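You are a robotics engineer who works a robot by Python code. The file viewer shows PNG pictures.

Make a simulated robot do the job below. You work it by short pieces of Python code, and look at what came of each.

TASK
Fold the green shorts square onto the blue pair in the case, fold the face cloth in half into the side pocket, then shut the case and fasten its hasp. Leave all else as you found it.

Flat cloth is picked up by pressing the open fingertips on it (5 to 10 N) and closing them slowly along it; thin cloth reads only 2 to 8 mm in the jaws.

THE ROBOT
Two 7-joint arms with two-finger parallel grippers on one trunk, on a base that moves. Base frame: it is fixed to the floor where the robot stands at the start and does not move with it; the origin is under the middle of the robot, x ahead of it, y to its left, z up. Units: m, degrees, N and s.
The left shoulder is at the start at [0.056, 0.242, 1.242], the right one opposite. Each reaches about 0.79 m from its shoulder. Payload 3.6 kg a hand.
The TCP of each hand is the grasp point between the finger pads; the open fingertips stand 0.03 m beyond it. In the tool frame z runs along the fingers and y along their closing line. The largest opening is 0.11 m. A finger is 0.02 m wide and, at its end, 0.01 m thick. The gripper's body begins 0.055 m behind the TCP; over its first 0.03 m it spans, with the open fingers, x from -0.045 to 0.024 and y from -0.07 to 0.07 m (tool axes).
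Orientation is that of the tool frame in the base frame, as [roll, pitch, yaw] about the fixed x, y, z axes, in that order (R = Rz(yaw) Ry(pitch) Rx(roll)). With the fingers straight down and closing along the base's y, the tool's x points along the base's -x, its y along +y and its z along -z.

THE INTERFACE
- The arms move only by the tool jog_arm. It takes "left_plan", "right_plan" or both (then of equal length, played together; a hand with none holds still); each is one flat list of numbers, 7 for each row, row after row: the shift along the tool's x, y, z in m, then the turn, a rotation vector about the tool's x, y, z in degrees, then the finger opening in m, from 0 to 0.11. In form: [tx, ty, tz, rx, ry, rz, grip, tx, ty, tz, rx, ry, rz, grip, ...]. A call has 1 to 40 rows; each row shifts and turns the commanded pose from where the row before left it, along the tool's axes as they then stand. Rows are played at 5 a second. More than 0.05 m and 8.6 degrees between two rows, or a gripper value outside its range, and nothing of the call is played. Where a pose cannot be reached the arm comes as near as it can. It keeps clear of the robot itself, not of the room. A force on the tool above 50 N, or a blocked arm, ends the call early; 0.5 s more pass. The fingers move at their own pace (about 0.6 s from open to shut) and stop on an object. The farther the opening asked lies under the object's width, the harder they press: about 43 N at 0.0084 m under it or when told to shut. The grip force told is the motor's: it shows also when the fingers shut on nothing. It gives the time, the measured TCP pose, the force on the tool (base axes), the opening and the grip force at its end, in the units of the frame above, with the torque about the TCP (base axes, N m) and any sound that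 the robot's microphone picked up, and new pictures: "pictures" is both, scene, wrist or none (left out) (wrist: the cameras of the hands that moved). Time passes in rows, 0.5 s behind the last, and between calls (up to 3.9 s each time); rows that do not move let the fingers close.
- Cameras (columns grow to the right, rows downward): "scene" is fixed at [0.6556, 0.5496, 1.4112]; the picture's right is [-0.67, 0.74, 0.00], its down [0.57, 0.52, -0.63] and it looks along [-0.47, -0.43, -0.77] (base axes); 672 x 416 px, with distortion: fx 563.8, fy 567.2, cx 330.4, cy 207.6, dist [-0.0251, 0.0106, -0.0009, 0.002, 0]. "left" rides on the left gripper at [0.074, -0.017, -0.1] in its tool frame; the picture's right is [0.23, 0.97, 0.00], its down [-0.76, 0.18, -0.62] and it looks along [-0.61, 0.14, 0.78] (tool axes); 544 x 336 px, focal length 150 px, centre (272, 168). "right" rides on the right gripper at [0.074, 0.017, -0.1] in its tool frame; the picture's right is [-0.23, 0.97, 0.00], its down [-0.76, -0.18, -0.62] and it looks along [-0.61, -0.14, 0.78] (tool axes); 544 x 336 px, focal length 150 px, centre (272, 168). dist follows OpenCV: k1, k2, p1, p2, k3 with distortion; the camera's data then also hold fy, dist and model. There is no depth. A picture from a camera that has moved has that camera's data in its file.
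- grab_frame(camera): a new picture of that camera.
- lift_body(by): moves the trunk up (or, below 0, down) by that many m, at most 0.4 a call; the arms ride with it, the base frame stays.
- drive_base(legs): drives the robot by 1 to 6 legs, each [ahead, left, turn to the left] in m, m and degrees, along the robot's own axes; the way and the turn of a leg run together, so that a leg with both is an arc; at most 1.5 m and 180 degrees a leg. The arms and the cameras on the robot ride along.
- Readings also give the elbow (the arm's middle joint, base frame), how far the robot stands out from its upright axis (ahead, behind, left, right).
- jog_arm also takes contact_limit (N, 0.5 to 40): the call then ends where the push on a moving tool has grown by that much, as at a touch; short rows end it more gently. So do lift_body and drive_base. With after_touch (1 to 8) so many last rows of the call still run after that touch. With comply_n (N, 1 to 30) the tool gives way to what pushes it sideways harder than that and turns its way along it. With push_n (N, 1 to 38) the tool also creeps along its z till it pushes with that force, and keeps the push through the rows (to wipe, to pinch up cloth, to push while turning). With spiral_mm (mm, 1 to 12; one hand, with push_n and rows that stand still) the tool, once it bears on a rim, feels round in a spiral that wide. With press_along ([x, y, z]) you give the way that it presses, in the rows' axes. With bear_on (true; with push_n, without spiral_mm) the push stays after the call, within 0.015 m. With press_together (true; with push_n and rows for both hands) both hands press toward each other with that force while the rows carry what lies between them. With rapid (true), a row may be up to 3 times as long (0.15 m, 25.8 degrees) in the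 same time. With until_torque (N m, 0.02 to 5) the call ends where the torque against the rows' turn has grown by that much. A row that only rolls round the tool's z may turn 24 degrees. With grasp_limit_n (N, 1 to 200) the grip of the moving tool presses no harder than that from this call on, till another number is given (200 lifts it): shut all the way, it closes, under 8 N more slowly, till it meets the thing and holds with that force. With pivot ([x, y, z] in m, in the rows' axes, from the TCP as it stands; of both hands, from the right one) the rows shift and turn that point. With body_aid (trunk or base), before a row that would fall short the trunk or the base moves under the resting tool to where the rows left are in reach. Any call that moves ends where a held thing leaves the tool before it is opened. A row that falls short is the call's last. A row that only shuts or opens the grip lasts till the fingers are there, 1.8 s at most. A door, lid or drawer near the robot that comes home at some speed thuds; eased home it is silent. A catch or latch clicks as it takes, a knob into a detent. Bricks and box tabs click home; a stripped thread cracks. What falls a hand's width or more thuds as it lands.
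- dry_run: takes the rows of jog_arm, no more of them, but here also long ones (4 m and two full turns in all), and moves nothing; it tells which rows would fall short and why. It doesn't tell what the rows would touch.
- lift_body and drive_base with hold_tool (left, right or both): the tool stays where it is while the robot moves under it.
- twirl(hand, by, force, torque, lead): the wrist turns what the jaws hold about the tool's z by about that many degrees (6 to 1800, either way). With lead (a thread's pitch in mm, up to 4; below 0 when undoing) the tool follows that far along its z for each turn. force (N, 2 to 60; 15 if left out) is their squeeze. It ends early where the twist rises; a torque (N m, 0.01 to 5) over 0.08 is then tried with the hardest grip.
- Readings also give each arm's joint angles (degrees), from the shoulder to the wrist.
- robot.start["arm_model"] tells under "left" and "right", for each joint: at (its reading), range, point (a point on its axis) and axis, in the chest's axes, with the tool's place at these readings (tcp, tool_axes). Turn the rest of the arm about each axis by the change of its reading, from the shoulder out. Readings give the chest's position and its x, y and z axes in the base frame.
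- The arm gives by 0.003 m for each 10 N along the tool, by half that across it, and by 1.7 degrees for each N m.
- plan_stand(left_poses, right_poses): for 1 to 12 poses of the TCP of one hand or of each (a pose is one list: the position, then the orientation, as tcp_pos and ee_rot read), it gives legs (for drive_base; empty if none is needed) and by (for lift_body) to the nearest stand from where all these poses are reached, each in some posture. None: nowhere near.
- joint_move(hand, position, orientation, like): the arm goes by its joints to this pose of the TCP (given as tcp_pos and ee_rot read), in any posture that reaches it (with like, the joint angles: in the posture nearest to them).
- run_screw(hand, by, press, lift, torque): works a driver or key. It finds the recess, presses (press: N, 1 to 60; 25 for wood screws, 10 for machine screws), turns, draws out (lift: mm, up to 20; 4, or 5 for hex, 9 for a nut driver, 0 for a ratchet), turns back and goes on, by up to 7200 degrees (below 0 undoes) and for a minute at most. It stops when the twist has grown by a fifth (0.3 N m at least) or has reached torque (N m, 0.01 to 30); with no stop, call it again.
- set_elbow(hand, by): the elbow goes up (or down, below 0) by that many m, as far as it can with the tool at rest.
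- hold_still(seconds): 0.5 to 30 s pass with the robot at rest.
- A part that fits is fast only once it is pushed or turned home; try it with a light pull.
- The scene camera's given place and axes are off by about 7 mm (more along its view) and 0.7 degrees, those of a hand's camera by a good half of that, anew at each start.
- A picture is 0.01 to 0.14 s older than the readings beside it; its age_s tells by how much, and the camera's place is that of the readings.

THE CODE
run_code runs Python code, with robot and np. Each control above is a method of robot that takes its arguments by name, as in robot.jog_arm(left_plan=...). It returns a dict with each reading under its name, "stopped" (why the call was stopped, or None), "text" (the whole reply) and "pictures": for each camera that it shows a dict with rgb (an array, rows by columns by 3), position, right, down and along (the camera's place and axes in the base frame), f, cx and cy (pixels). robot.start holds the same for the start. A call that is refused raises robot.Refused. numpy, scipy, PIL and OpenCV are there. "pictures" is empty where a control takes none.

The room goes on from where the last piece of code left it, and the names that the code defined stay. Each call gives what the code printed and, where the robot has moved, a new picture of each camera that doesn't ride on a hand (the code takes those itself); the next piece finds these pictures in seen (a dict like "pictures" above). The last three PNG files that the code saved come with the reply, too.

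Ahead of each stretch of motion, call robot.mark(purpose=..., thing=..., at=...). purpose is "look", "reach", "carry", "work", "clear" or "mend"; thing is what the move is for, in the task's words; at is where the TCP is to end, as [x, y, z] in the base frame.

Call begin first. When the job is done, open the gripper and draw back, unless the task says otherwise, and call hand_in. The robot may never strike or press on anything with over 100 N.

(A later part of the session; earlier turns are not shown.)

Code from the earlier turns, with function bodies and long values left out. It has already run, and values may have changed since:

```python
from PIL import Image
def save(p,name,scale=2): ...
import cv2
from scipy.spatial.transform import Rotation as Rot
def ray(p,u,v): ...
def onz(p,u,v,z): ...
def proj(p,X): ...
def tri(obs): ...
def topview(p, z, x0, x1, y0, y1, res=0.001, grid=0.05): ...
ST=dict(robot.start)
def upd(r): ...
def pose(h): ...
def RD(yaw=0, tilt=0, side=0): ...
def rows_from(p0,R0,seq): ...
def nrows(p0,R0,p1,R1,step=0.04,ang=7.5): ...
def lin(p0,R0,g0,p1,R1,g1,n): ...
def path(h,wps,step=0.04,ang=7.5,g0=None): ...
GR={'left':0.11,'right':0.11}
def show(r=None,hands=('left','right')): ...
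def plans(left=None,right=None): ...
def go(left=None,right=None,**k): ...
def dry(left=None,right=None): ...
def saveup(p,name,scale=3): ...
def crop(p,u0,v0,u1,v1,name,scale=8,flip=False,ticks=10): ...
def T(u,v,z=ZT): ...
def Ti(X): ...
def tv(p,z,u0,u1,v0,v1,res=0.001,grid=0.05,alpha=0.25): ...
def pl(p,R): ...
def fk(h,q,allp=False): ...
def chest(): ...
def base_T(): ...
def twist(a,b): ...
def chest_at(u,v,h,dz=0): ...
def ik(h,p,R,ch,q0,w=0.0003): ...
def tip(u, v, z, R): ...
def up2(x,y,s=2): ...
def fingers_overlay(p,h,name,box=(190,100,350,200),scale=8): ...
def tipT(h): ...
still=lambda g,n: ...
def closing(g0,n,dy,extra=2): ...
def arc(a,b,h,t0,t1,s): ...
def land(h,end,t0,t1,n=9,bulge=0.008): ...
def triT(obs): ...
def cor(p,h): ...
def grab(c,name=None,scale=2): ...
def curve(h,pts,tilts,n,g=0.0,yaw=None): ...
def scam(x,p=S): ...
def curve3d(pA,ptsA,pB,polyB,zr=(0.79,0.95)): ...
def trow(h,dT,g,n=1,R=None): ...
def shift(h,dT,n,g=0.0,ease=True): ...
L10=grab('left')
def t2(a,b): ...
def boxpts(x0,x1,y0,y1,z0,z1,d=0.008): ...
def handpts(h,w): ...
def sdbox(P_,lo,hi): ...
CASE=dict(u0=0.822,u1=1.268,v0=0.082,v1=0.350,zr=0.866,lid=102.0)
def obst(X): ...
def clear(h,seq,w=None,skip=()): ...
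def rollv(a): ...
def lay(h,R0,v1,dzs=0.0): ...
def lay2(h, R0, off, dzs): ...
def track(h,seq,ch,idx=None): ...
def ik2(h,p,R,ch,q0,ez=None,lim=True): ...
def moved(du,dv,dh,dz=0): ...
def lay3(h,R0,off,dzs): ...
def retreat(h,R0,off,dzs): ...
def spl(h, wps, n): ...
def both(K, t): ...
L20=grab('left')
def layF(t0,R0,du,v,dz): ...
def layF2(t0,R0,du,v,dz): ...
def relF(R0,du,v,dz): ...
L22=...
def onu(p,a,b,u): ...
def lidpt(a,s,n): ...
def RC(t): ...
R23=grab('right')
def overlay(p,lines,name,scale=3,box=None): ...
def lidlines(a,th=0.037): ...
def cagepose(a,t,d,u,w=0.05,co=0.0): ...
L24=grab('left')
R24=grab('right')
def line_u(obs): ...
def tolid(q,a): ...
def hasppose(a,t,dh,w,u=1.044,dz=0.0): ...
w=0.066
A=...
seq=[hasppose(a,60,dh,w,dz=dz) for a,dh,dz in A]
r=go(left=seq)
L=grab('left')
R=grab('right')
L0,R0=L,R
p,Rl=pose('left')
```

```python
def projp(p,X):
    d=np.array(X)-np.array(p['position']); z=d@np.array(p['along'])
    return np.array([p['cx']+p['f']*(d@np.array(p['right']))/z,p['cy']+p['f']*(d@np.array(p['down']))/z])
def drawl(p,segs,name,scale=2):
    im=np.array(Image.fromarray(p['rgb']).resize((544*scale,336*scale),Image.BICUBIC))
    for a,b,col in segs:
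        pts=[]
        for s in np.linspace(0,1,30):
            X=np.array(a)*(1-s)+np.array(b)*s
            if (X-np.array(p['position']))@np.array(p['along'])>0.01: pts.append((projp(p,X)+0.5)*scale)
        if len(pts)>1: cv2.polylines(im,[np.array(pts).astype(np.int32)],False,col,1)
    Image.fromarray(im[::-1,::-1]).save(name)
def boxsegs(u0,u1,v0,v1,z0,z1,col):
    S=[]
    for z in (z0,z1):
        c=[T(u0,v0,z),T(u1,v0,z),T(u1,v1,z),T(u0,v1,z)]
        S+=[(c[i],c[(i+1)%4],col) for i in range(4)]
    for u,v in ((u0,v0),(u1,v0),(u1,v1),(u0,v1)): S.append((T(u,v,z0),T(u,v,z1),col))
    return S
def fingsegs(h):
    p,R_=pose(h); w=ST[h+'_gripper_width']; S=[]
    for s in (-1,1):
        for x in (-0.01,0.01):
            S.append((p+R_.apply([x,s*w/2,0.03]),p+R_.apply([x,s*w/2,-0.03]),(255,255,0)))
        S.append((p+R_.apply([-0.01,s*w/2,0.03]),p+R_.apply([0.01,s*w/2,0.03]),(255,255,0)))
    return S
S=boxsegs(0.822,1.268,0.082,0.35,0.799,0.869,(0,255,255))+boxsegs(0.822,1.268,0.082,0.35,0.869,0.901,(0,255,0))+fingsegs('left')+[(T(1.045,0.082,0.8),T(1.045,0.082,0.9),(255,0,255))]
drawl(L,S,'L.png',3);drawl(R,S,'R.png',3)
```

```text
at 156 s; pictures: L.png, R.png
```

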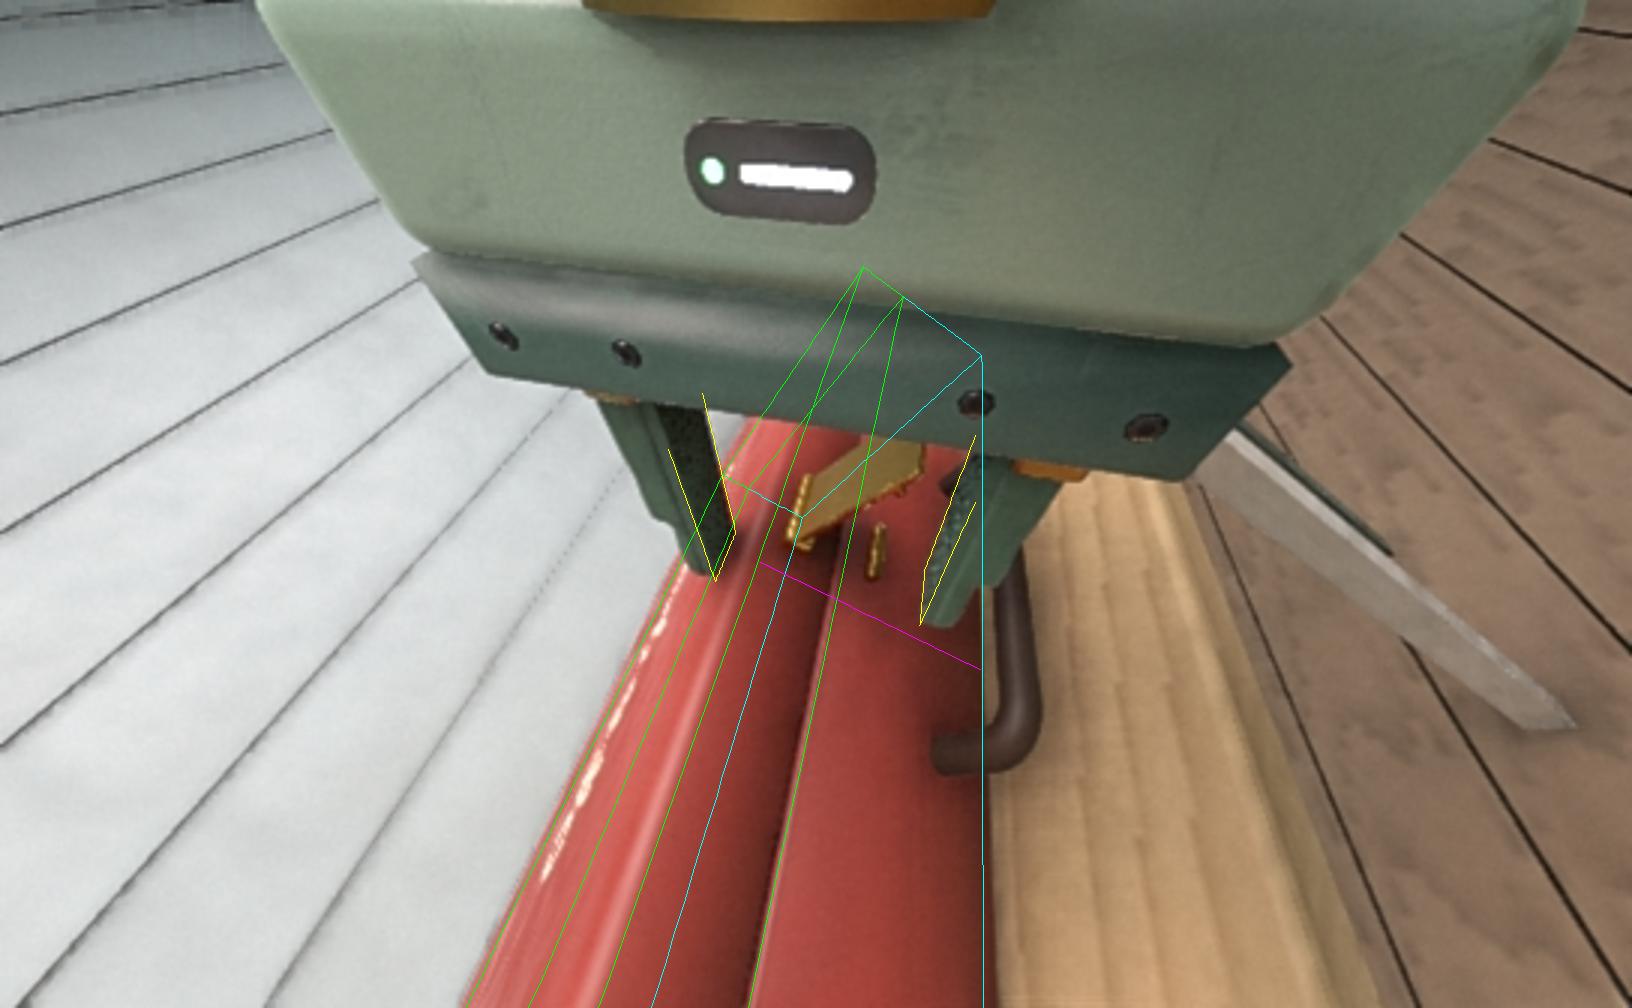

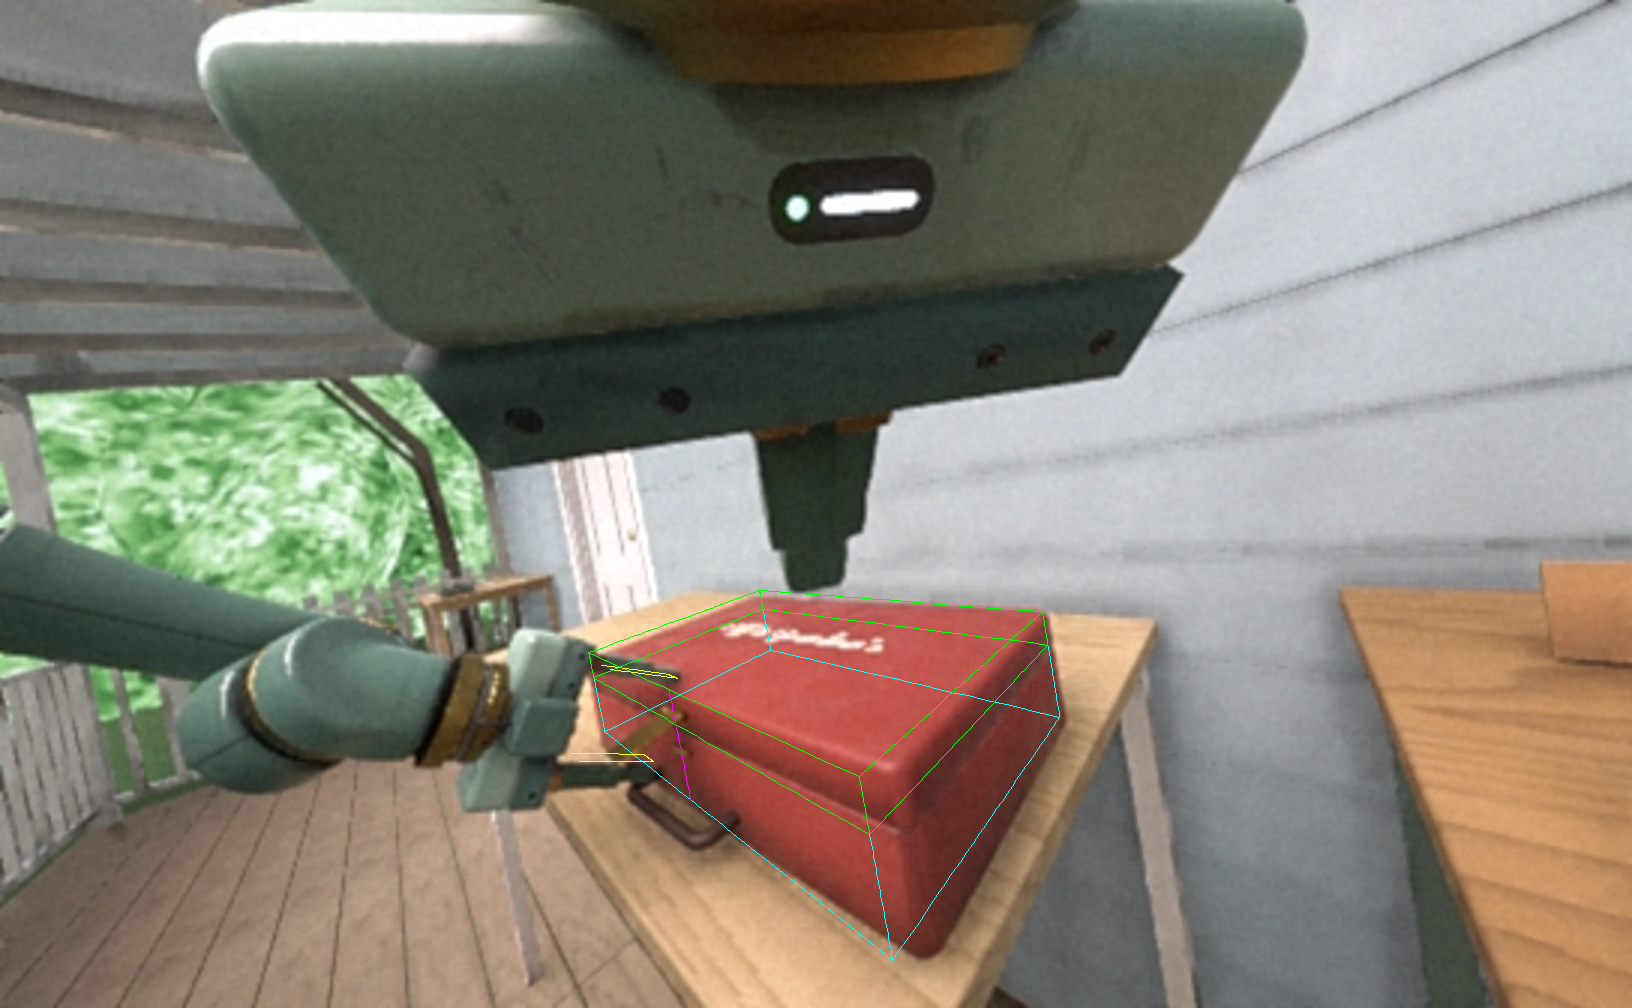

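```python
p,Rl=pose('left')
rel={k:Rl.inv().apply(np.array(L[k])-(p if k=='position' else 0)) for k in ('position','right','down','along')}
def camat(pos,R_):
    q=dict(L)
    for k in rel: q[k]=R_.apply(rel[k])+(np.array(pos) if k=='position' else 0)
    return q
C2=camat([1.2964,0.2095,0.9407],Rot.from_euler('xyz',[120.0,-0.1,-172.4],degrees=True))
R1=RC(62.8); C1=camat(tip(1.0445,0.1037,0.9197,R1),R1)
print(Ti(L['position']),Ti(C1['position']),Ti(C2['position']))
U=lambda x,y: up2(x,y,2)
print('lug near',triT([(C1,*U(684,390)),(C2,*U(664,405)),(L,252.5,143.5)]))
print('lug far',triT([(C1,*U(679,355)),(L,249.5,160.5)]))
print('handle root near',triT([(C1,*U(752,524)),(C2,*U(718,526)),(L,*U(625,502))]))
print('handle root far',triT([(C1,*U(712,319)),(L,*U(632,322))]))
print('seam',line_u([(C1,*U(659,600)),(C2,*U(637,600)),(L,*U(512,600))]))
print('bottom',line_u([(C1,*U(797,600)),(C2,*U(752,600)),(L,*U(663,600))]))
print('bar',line_u([(C1,*U(806,420)),(C2,*U(767,430)),(L,*U(679,430))]))
for v in (0.068,0.072,0.076):
    o,d=ray(L,280.5,155.3); O=Ti(o); D=Ti(o+d)-O; print('hinge near',O+D*(v-O[1])/D[1])
    o,d=ray(L,274.3,177); O=Ti(o); D=Ti(o+d)-O; print('hinge far',O+D*(v-O[1])/D[1])
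for u in (1.048,1.052,1.056):
    print(u,[np.round(onu(L,x,y,u)[1:],4) for x,y in ((280.5,155.3),(254.5,166.5),(244,171.5),(236,177.5))])
```

```text
[ 0.9728 -0.0492  0.9353] [ 0.9726 -0.0186  0.9665] [ 0.9718 -0.0329  0.9785]
lug near (array([1.0568, 0.0748, 0.8603]), [0.0002, 0.0003, 0.0004])
lug far (array([1.0828, 0.079 , 0.8576]), [0.0006, 0.0006])
handle root near (array([1.0082, 0.0759, 0.8251]), [0.0004, 0.0001, 0.0005])
handle root far (array([1.1298, 0.0797, 0.8243]), [0.0007, 0.0007])
seam (array([0.0817, 0.8701]), array([-0.0005,  0.0005, -0.    ]))
bottom (array([0.0857, 0.7904]), array([ 0.0006, -0.0007,  0.0001]))
bar (array([0.0468, 0.8199]), array([-0.0002,  0.0003, -0.    ]))
hinge near [1.0489 0.068  0.8974]
hinge far [1.0771 0.068  0.8981]
hinge near [1.0515 0.072  0.8961]
hinge far [1.0807 0.072  0.8969]
hinge near [1.0541 0.076  0.8948]
hinge far [1.0842 0.076  0.8956]
1.048 [array([0.0667, 0.8978]), array([0.0345, 0.8901]), array([0.0238, 0.888 ]), array([0.0147, 0.888 ])]
1.052 [array([0.0728, 0.8958]), array([0.039 , 0.8877]), array([0.0276, 0.8855]), array([0.0181, 0.8855])]
1.056 [array([0.079 , 0.8938]), array([0.0434, 0.8853]), array([0.0315, 0.8829]), array([0.0215, 0.883 ])]
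at 156 s; pictures: none, as the robot has not moved
```

```python
pics={k:v for k,v in globals().items() if isinstance(v,dict) and 'rgb' in v and 'position' in v}
for k,v in pics.items(): print(k,v['rgb'].shape,np.round(Ti(np.array(v['position'])),3),np.round(Ti(np.array(v['position'])+np.array(v['along']))-Ti(np.array(v['position'])),2))
```

```text
L (336, 544, 3) [ 0.973 -0.049  0.935] [ 0.61  0.75 -0.27]
Rr (336, 544, 3) [0.011 0.071 1.122] [ 0.58 -0.23 -0.78]
R (336, 544, 3) [ 1.437 -0.074  1.055] [-0.72  0.69 -0.04]
S1 (416, 672, 3) [0.453 0.483 1.411] [-0.52 -0.36 -0.77]
L2 (336, 544, 3) [-0.274 -0.009  1.041] [ 0.33  0.52 -0.78]
L3 (336, 544, 3) [-0.082 -0.062  1.041] [-0.18  0.6  -0.78]
R3 (336, 544, 3) [0.22  0.167 1.246] [-0.05  0.98 -0.18]
L4 (336, 544, 3) [0.146 0.306 1.064] [-0.14  0.75 -0.64]
R4 (336, 544, 3) [0.361 0.372 1.059] [ 0.14  0.79 -0.6 ]
L5 (336, 544, 3) [0.114 0.037 1.091] [-0.14  0.67 -0.73]
R5 (336, 544, 3) [0.384 0.023 1.092] [ 0.14  0.67 -0.73]
S2 (416, 672, 3) [0.453 0.483 1.411] [-0.52 -0.36 -0.77]
L6 (336, 544, 3) [0.113 0.037 1.092] [-0.14  0.67 -0.73]
R6 (336, 544, 3) [0.374 0.204 1.006] [ 0.14 -0.04 -0.99]
R7 (336, 544, 3) [ 0.355 -0.048  0.829] [0.14 0.98 0.13]
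S2c (416, 672, 3) [0.466 0.487 1.407] [-0.52 -0.37 -0.77]
L7 (336, 544, 3) [0.07  0.084 0.933] [ 0.16  0.6  -0.78]
L8 (336, 544, 3) [0.255 0.021 0.895] [-0.09  0.89 -0.45]
R8 (336, 544, 3) [0.233 0.188 0.936] [ 0.17  0.57 -0.81]
L9 (336, 544, 3) [0.258 0.023 1.12 ] [-0.1   0.88 -0.46]
R9 (336, 544, 3) [0.232 0.191 1.164] [ 0.17  0.56 -0.81]
L10 (336, 544, 3) [0.983 0.04  1.12 ] [-0.12  0.88 -0.46]
R10 (336, 544, 3) [0.954 0.208 1.163] [ 0.16  0.56 -0.81]
L11 (336, 544, 3) [0.983 0.04  1.12 ] [-0.12  0.88 -0.46]
R11 (336, 544, 3) [0.954 0.207 1.163] [ 0.15  0.56 -0.81]
L12 (336, 544, 3) [1.001 0.049 1.04 ] [ 0.11  0.88 -0.46]
R12 (336, 544, 3) [0.952 0.217 1.061] [ 0.54  0.56 -0.63]
L13 (336, 544, 3) [1.001 0.05  1.04 ] [ 0.12  0.88 -0.46]
R13 (336, 544, 3) [0.953 0.218 1.062] [ 0.54  0.56 -0.63]
L14 (336, 544, 3) [0.799 0.119 0.921] [ 0.88  0.3  -0.36]
R14 (336, 544, 3) [0.968 0.127 0.972] [ 0.57  0.2  -0.8 ]
L15 (336, 544, 3) [0.828 0.038 1.065] [ 0.51  0.73 -0.45]
R15 (336, 544, 3) [0.927 0.177 1.11 ] [ 0.47  0.32 -0.82]
L16 (336, 544, 3) [ 0.679 -0.012  1.02 ] [-0.13  0.76 -0.64]
R16 (336, 544, 3) [0.649 0.16  1.041] [ 0.14  0.6  -0.78]
L17 (336, 544, 3) [ 0.678 -0.012  0.917] [-0.14  0.76 -0.64]
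R17 (336, 544, 3) [0.653 0.163 0.931] [ 0.14  0.61 -0.78]
L18 (336, 544, 3) [ 0.679 -0.012  0.917] [-0.14  0.76 -0.64]
R18 (336, 544, 3) [0.652 0.163 0.931] [ 0.14  0.61 -0.78]
L19 (336, 544, 3) [0.847 0.034 1.109] [-0.14  0.76 -0.64]
R19 (336, 544, 3) [0.824 0.207 1.122] [ 0.14  0.61 -0.78]
L20 (336, 544, 3) [1.17  0.039 1.109] [-0.15  0.76 -0.64]
R20 (336, 544, 3) [1.147 0.212 1.122] [ 0.14  0.61 -0.78]
L21 (336, 544, 3) [1.12  0.044 0.939] [ 0.14  0.75 -0.64]
R21 (336, 544, 3) [1.123 0.217 0.978] [ 0.46  0.61 -0.65]
L22 (336, 544, 3) [1.144 0.014 1.077] [-0.11  0.76 -0.64]
R22 (336, 544, 3) [1.115 0.186 1.089] [ 0.18  0.61 -0.77]
L23 (336, 544, 3) [0.894 0.308 1.269] [ 0.6   0.56 -0.57]
R23 (336, 544, 3) [1.432 0.069 1.055] [-0.73  0.69 -0.03]
L24 (336, 544, 3) [0.895 0.128 1.174] [ 0.61  0.61 -0.51]
R24 (336, 544, 3) [1.433 0.025 1.056] [-0.72  0.69 -0.04]
L25 (336, 544, 3) [ 0.973 -0.018  0.966] [ 0.61  0.76 -0.23]
R25 (336, 544, 3) [ 1.437 -0.074  1.055] [-0.72  0.69 -0.04]
L0 (336, 544, 3) [ 0.973 -0.049  0.935] [ 0.61  0.75 -0.27]
R0 (336, 544, 3) [ 1.437 -0.074  1.055] [-0.72  0.69 -0.04]
C2 (336, 544, 3) [ 0.972 -0.033  0.979] [ 0.61  0.75 -0.27]
C1 (336, 544, 3) [ 0.973 -0.019  0.966] [ 0.61  0.76 -0.23]
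at 156 s; pictures: none, as the robot has not moved
```

```python
ims=[tv(p_,0.795,1.0,1.42,-0.05,0.45,0.0008) for p_ in (R23,R24,R0)]
Image.fromarray(np.hstack(ims)).save('cmp.png')
ims=[tv(p_,0.799,0.9,1.42,-0.05,0.25,0.0008) for p_ in (L20,L22,L10,L24)]
Image.fromarray(np.vstack([np.hstack(ims[:2]),np.hstack(ims[2:])])).save('cmp2.png')
```

```text
at 156 s; pictures: cmp.png, cmp2.png
```

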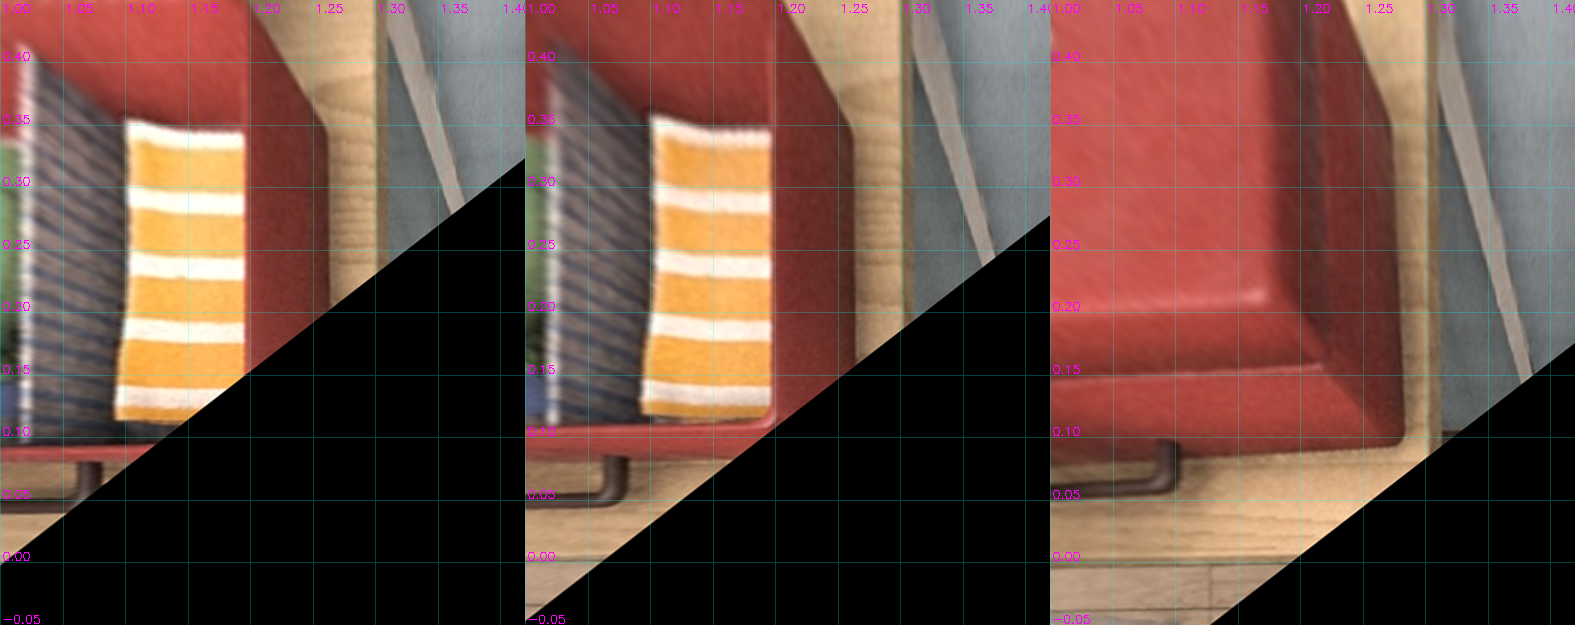

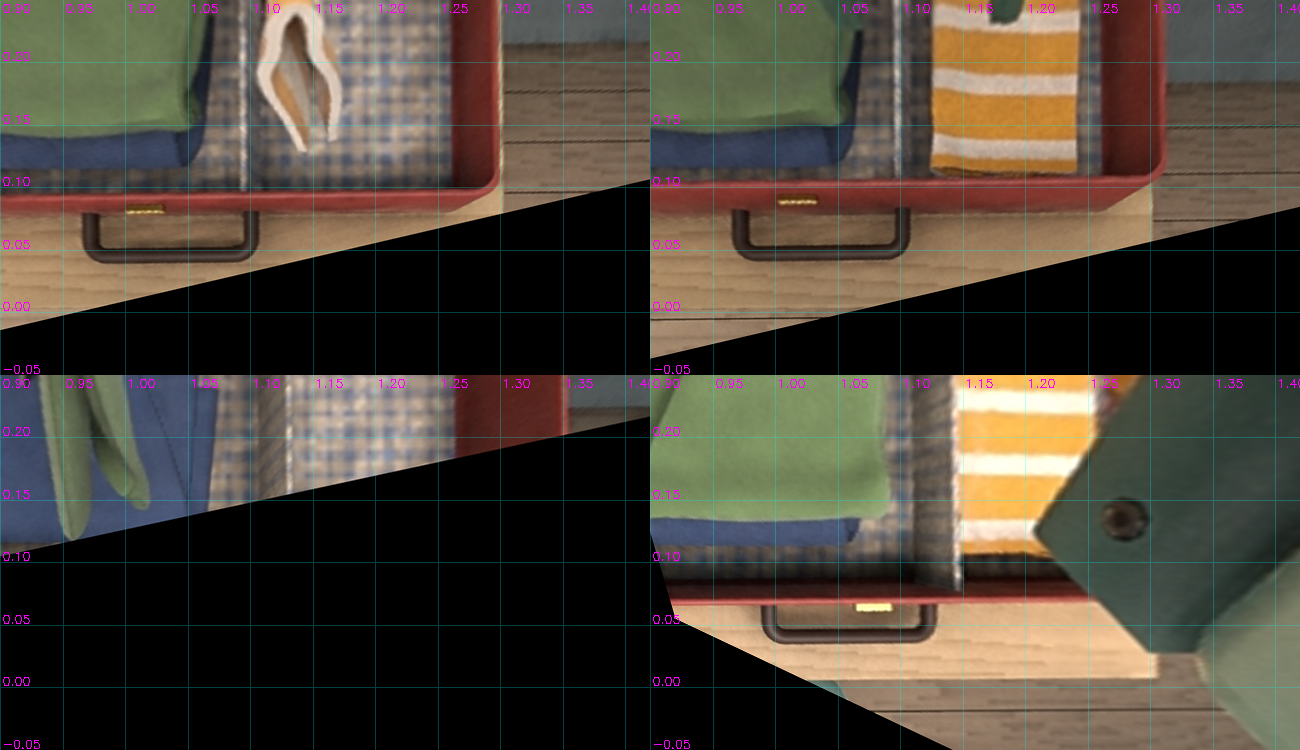

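```python
Rm=RC(60)
W=[(1.046,0.058,0.888,0.066),(1.051,0.038,0.897,0.066),(1.058,0.021,0.905,0.066),(1.064,0.012,0.910,0.045),(1.068,0.012,0.912,0.015),(1.069,0.016,0.911,0.0)]
seq=[(tip(u,v,z,Rm),Rm,g) for u,v,z,g in W]
print(dry(left=seq))
robot.mark(purpose='reach',thing='hasp',at=list(map(float,seq[-1][0])))
r=go(left=seq)
show(r,('left',)); print(tipT('left'))
L26=L=grab('left');R=grab('right')
saveup(L,'L.png',2);crop(R,280,60,400,160,'Rc.png',8,flip=True);crop(L,200,100,320,200,'Lc.png',8,flip=True,ticks=5)
```

```text
left hand would fall short: row 4 (row 4: the arm would meet the robot's body; short by 0.007 m and 0.0 degrees; another posture of the arm reaches the last pose; with body_aid the robot looks for a place from which the rows are in reach)
{'stopped': None, 'text': "left hand would fall short: row 4 (row 4: the arm would meet the robot's body; short by 0.007 m and 0.0 degrees; another posture of the arm reaches the last pose; with body_aid the robot looks for a place from which the rows are in reach)", 'left hand would fall short': "row 4 (row 4: the arm would meet the robot's body; short by 0.007 m and 0.0 degrees; another posture of the arm reaches the last pose; with body_aid the robot looks for a place from which the rows are in reach)", 'pictures': {}}
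stopped: None
left [1.3218, 0.1428, 0.9225] [120.2, 0.0, -172.4] F [0.1, -0.1, 0.1] w 0.0451 0.0 elb [1.0672, -0.031, 0.9323] q [52.0, 13.4, -82.7, 126.9, 37.2, -139.6, 39.3]
t 157.5 base [1.4002, -0.2647, 99.8] chest [1.3882, -0.2093, 1.1624] out [0.46, 0.32, 0.35, 0.6]
[1.06   0.0175 0.9074]
at 158 s; pictures: scene, L.png, Rc.png, Lc.png
```

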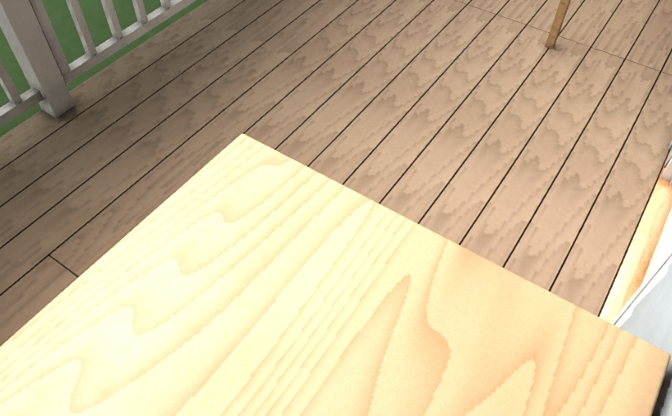

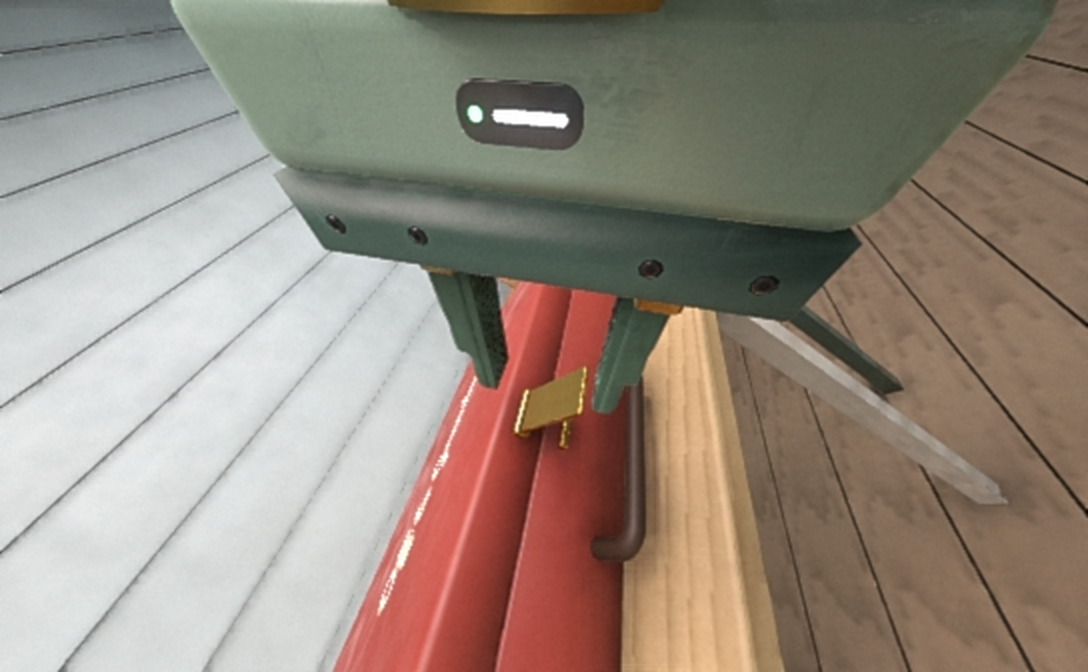

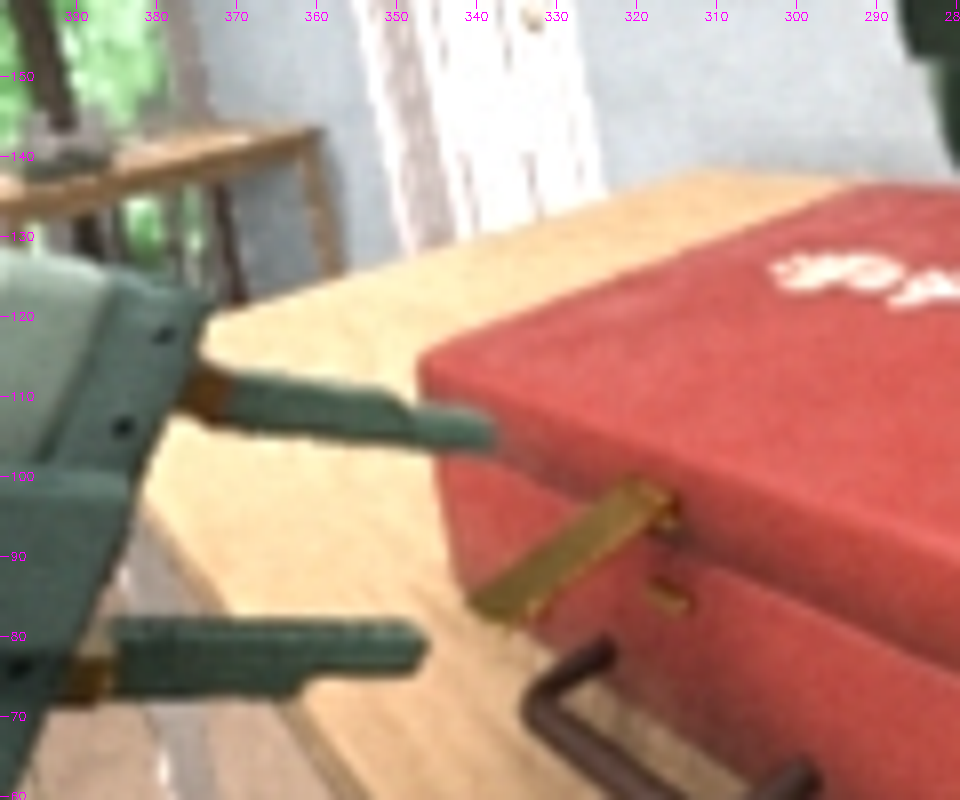

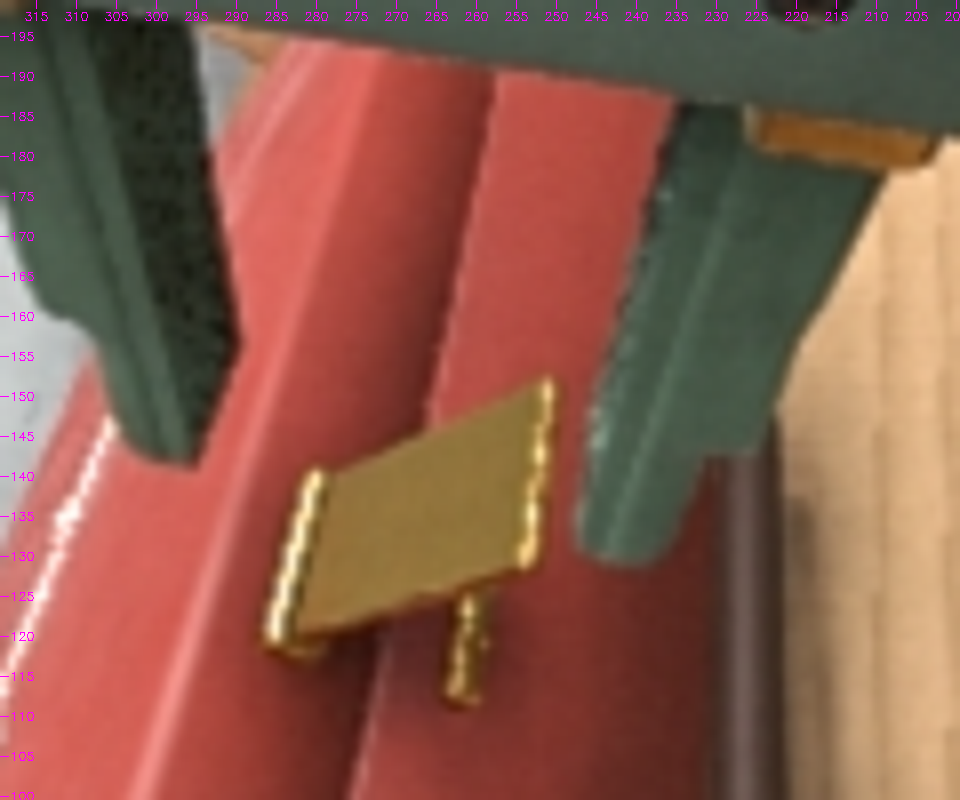

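```python
GR['left']=0.045
print(r['text'][-600:])
print('hinge near',triT([(L0,280.5,155.3),(L26,285,119.3)]))
print('hinge far',triT([(L0,274.3,177),(L26,279.7,140.3)]))
print('end near',triT([(L0,236,177.5),(L26,253.3,128.7)]))
print('lug near',triT([(L0,252.5,143.5),(L26,261.7,112.3)]))
print('end far',[onu(L26,250.7,152.3,u) for u in (1.082,1.085,1.088)])
HH=np.array([0.076,0.895])
def foldpose(phi,t,rho,u=1.069,gap=0.0,g=0.0):
    # shut fingertips on the hasp's outer face; rho = radius of the tip's middle
    ph=np.radians(phi); tt=np.radians(t); d=np.array([-np.sin(ph),-np.cos(ph)]); n=np.array([-np.cos(ph),np.sin(ph)]); c=np.array([np.cos(tt),np.sin(tt)])
    q=HH+rho*d+(0.002+gap+0.01*abs(c@n))*n
    return (tip(u,*q,RC(t)),RC(t),g)
for t in (60,52,45):
    seq=[(tip(1.063,0.018,0.912,RC((60+t)/2)),RC((60+t)/2),0.02),(tip(1.067,0.024,0.914,RC(t)),RC(t),0.0)]+[foldpose(ph,t,0.044) for ph in (85,72,60,48,36,24,12,0)]
    print(t,[np.round(Ti(p+R_.apply([0,0,0.03]))[1:],3) for p,R_,g in seq])
    dry(left=seq)
```

```text
13, 1.0491]
right_ee_rot: [179.6, 50.0, -28.0]
right_wrist_force: [-0.4, -0.7, 0.5]
right_moment: [0.05, -0.07, -0.09]
right_gripper_width: 0.0
right_gripper_force: 33.0
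right_joint angles: [15.9, 65.5, 10.7, 131.1, 117.1, -82.7, 10.2]
right_elbow: [1.898, -0.06, 1.0381]
left joints allow a turn about the tool's z of: [270.0, -150.0]
trunk travel left (down, up): [-0.276, 0.487]
robot x, y, heading: [1.4002, -0.2647, 99.8]
stands out: [0.46, 0.32, 0.35, 0.6]
chest position: [1.3882, -0.2093, 1.1624]
chest axes: [[-0.1671, 0.9711, -0.1705], [-0.9855, -0.1695, 0.0002], [-0.0287, 0.1681, 0.9854]]
hinge near (array([1.0509, 0.0708, 0.8959]), [0.0005, 0.0005])
hinge far (array([1.0804, 0.0715, 0.8966]), [0.0004, 0.0004])
end near (array([1.0546, 0.0203, 0.884 ]), [0.0001, 0.0001])
lug near (array([1.0564, 0.0747, 0.8597]), [0.0006, 0.0006])
end far [array([1.082 , 0.0192, 0.8863]), array([1.085 , 0.0231, 0.8839]), array([1.088 , 0.027 , 0.8815])]
60 [array([0.018, 0.912]), array([0.024, 0.914]), array([0.031, 0.901]), array([0.031, 0.89 ]), array([0.034, 0.879]), array([0.04 , 0.869]), array([0.048, 0.861]), array([0.055, 0.856]), array([0.062, 0.853]), array([0.069, 0.851])]
every row is in reach
52 [array([0.018, 0.912]), array([0.024, 0.914]), array([0.031, 0.9  ]), array([0.032, 0.889]), array([0.035, 0.878]), array([0.041, 0.868]), array([0.048, 0.861]), array([0.054, 0.857]), array([0.061, 0.853]), array([0.068, 0.851])]
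every row is in reach
45 [array([0.018, 0.912]), array([0.024, 0.914]), array([0.031, 0.9  ]), array([0.032, 0.888]), array([0.036, 0.877]), array([0.042, 0.867]), array([0.047, 0.861]), array([0.053, 0.857]), array([0.06 , 0.854]), array([0.067, 0.851])]
every row is in reach
at 158 s; pictures: scene
```

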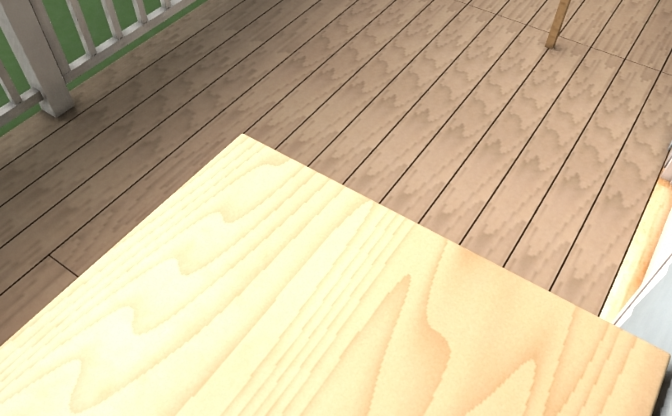

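```python
HH=np.array([0.0735,0.896]); Rm=RC(60)
seq=[(tip(1.063,0.018,0.910,Rm),Rm,0.01),(tip(1.066,0.021,0.912,Rm),Rm,0.0),(tip(1.067,0.027,0.911,Rm),Rm,0.0)]+[foldpose(ph,60,0.042,u=1.067) for ph in (90,80,70,59,48,38,29,21,15)]
d=dry(left=seq)
assert 'every row is in reach' in d['text']
robot.mark(purpose='work',thing='hasp',at=list(map(float,seq[-1][0])))
r=go(left=seq)
show(r,('left',)); print(tipT('left'), [ (k,v) for k,v in r.items() if 'sound' in k or 'hear' in k], r['text'][:200])
L27=L=grab('left');R=grab('right')
saveup(L,'L.png',2);crop(R,290,55,370,125,'Rc.png',12,flip=True,ticks=5);crop(L,220,110,340,210,'Lc.png',8,flip=True,ticks=5)
```

```text
every row is in reach
stopped: None
left [1.3236, 0.1843, 0.8709] [120.2, 0.2, -172.4] F [0.3, -0.2, 0.2] w 0.0 32.0 elb [1.057, -0.0109, 0.9559] q [58.7, 14.6, -90.7, 114.4, 30.3, -121.0, 39.4]
t 160.2 base [1.4002, -0.2648, 99.8] chest [1.3882, -0.2093, 1.1628] out [0.49, 0.32, 0.34, 0.6]
[1.0673 0.0584 0.8558] [('heard', 'click')] t: 160.2
left_tcp_pos: [1.3236, 0.1843, 0.8709]
left_ee_rot: [120.2, 0.2, -172.4]
left_wrist_force: [0.3, -0.2, 0.2]
left_moment: [-0.04, 0.01, 0.03]
left_gripper_width: 0.0
left_gripper_force: 32.0
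l
at 160 s; pictures: scene, L.png, Rc.png, Lc.png
```

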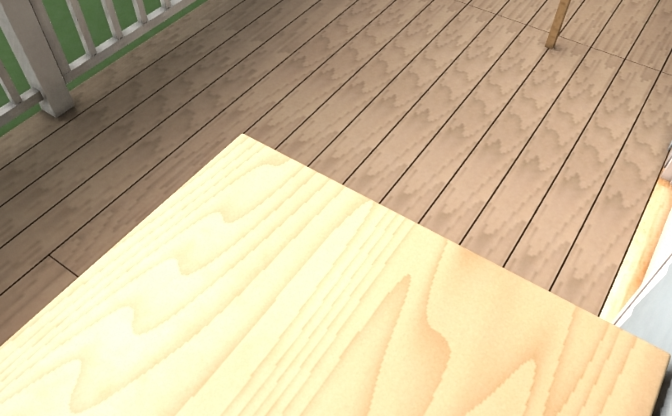

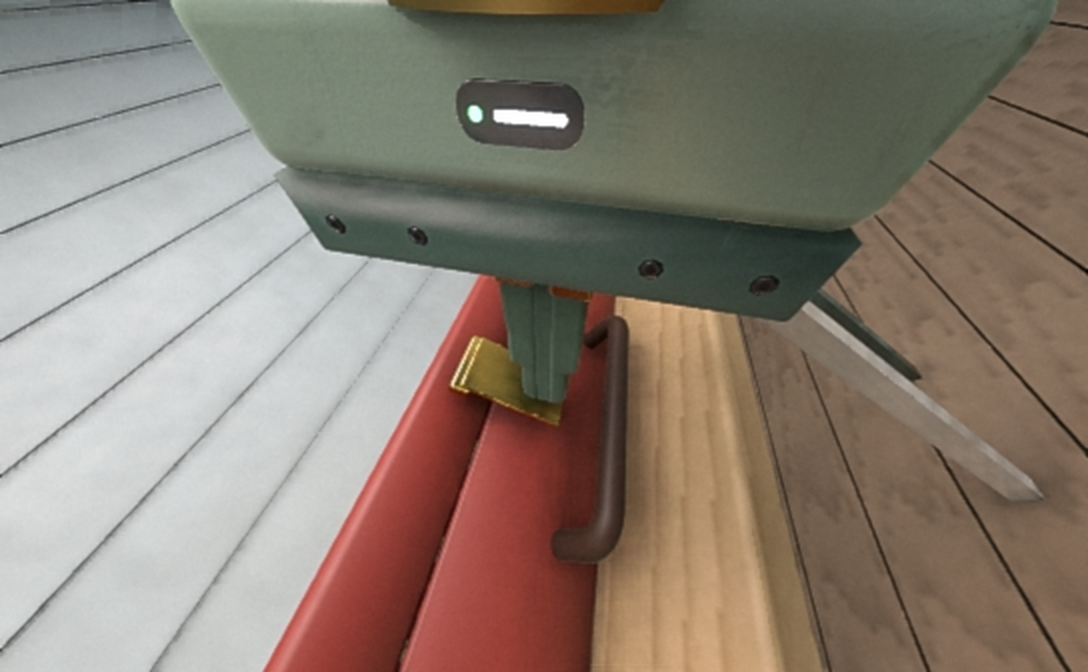

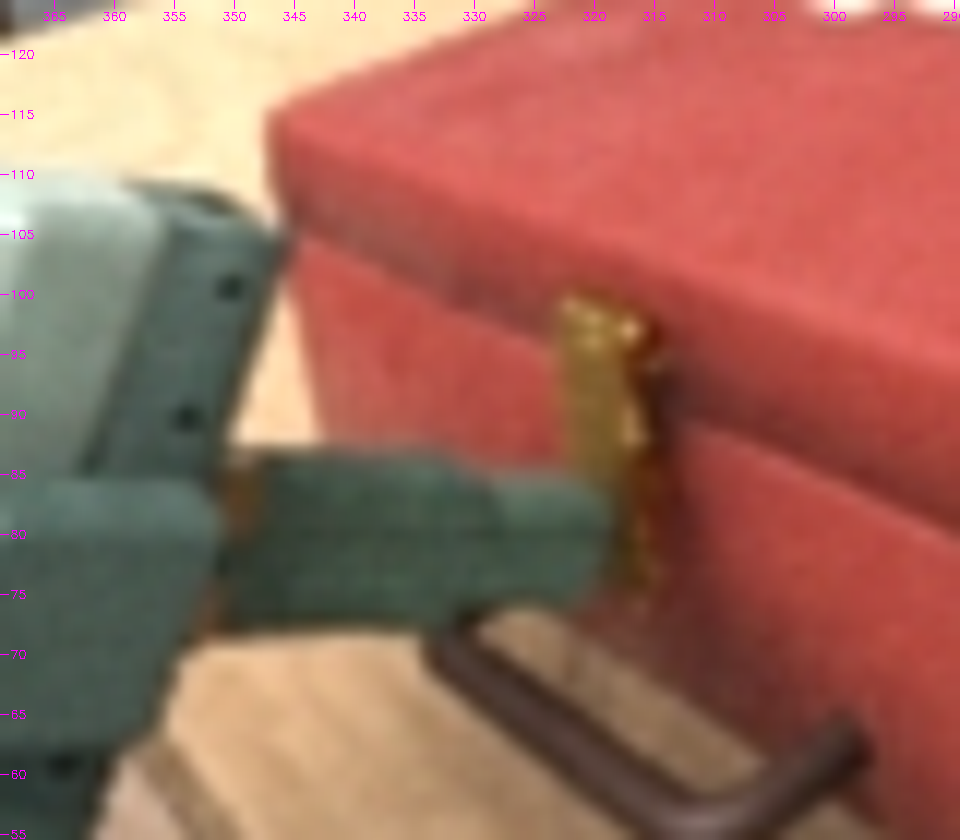

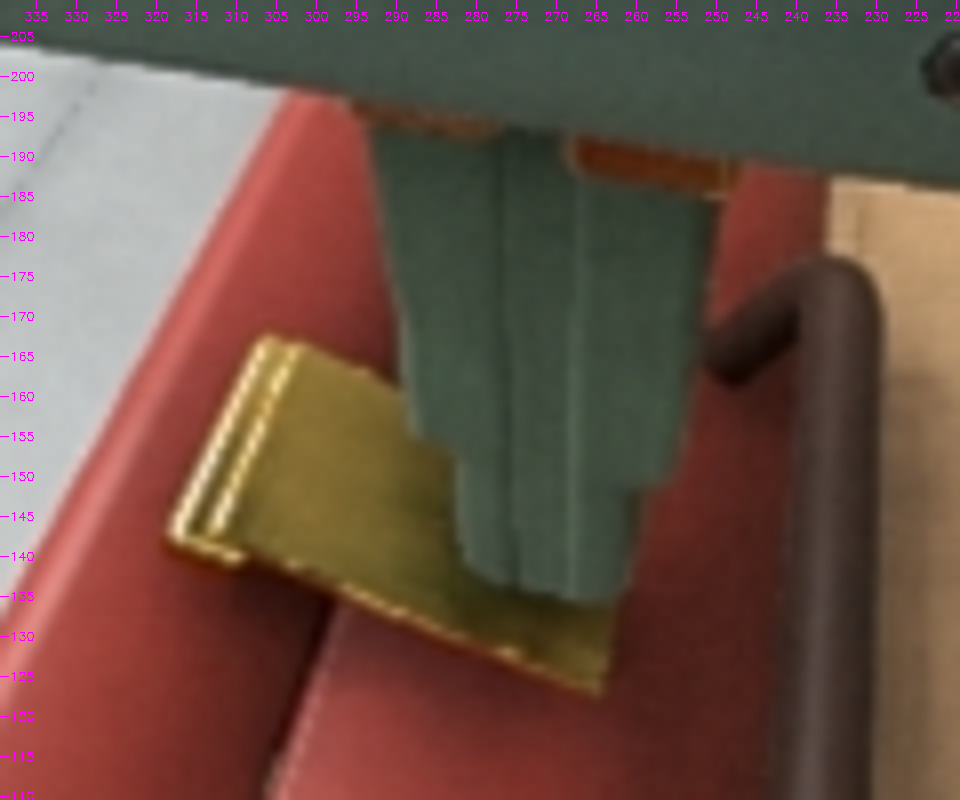

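```python
for u in (1.051,1.053,1.055):
    a=onu(L27,316.5,142.3,u); a2=onu(L27,312,143,u); b=onu(L27,264.7,123.2,u); print(u,np.round(a[1:],4),np.round(a2[1:],4),np.round(b[1:],4),np.degrees(np.arctan2(a2[1]-b[1],a2[2]-b[2])))
print('R',[np.round(onu(R,x,y,1.075),4) for x,y in ((316.7,97),(315.3,75.3))])
print('R open',[np.round(onu(R0,x,y,1.075),4) for x,y in ((316.5,97),(336.3,80.7),(314,84.3))])
print(r['text'])
```

```text
1.051 [0.0703 0.8949] [0.0648 0.8922] [0.0604 0.8446] 5.282713823256099
1.053 [0.075  0.8945] [0.0693 0.8916] [0.0647 0.8422] 5.282713823256088
1.055 [0.0797 0.894 ] [0.0739 0.891 ] [0.0691 0.8399] 5.282713823256089
R [array([1.075 , 0.0752, 0.8882]), array([1.075 , 0.0682, 0.8364])]
R open [array([1.075 , 0.0756, 0.8881]), array([1.075 , 0.0243, 0.8758]), array([1.075 , 0.0756, 0.8554])]
t: 160.2
left_tcp_pos: [1.3236, 0.1843, 0.8709]
left_ee_rot: [120.2, 0.2, -172.4]
left_wrist_force: [0.3, -0.2, 0.2]
left_moment: [-0.04, 0.01, 0.03]
left_gripper_width: 0.0
left_gripper_force: 32.0
left_joint angles: [58.7, 14.6, -90.7, 114.4, 30.3, -121.0, 39.4]
left_elbow: [1.057, -0.0109, 0.9559]
right_tcp_pos: [1.5994, 0.2015, 1.0488]
right_ee_rot: [179.6, 50.0, -28.1]
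right_wrist_force: [-0.1, -0.8, 0.5]
right_moment: [0.07, -0.04, -0.1]
right_gripper_width: 0.0
right_gripper_force: 33.5
right_joint angles: [15.8, 65.4, 10.7, 131.1, 117.0, -82.7, 10.2]
right_elbow: [1.898, -0.06, 1.0381]
left joints allow a turn about the tool's z of: [270.0, -190.0]
trunk travel left (down, up): [-0.276, 0.487]
robot x, y, heading: [1.4002, -0.2648, 99.8]
stands out: [0.49, 0.32, 0.34, 0.6]
chest position: [1.3882, -0.2093, 1.1628]
chest axes: [[-0.1671, 0.9711, -0.1703], [-0.9855, -0.1695, 0.0002], [-0.0287, 0.1678, 0.9854]]
heard: click
at 160 s; pictures: none, as the robot has not moved
```

```python
robot.mark(purpose='work',thing='hasp',at=list(map(float,tip(1.0673,0.068,0.8545,RC(60)))))
r=upd(robot.jog_arm(left_plan=trow('left',[0,0.010,-0.0015],0.0,5,RC(60)),contact_limit=4.0))
show(r,('left',)); print(tipT('left'), r.get('heard'))
L28=L=grab('left');R=grab('right')
saveup(L,'L.png',2);crop(R,290,55,370,125,'Rc.png',12,flip=True,ticks=5);crop(L,220,110,340,210,'Lc.png',8,flip=True,ticks=5)
```

```text
stopped: stopped in row 5 (left hand): the force on the tool changed by as much as was asked; the commanded pose now lies on the row's line, as far along as the tool got
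left [1.3232, 0.189, 0.8701] [120.2, 0.3, -172.4] F [0.6, -0.9, 0.2] w 0.0 31.4 elb [1.057, -0.0092, 0.9581] q [59.1, 14.6, -90.7, 113.6, 30.0, -119.7, 38.9]
t 161.7 base [1.4002, -0.2647, 99.8] chest [1.3882, -0.2094, 1.1629] out [0.5, 0.32, 0.34, 0.6]
[1.0676 0.0631 0.855 ] None
at 162 s; pictures: scene, L.png, Rc.png, Lc.png
```

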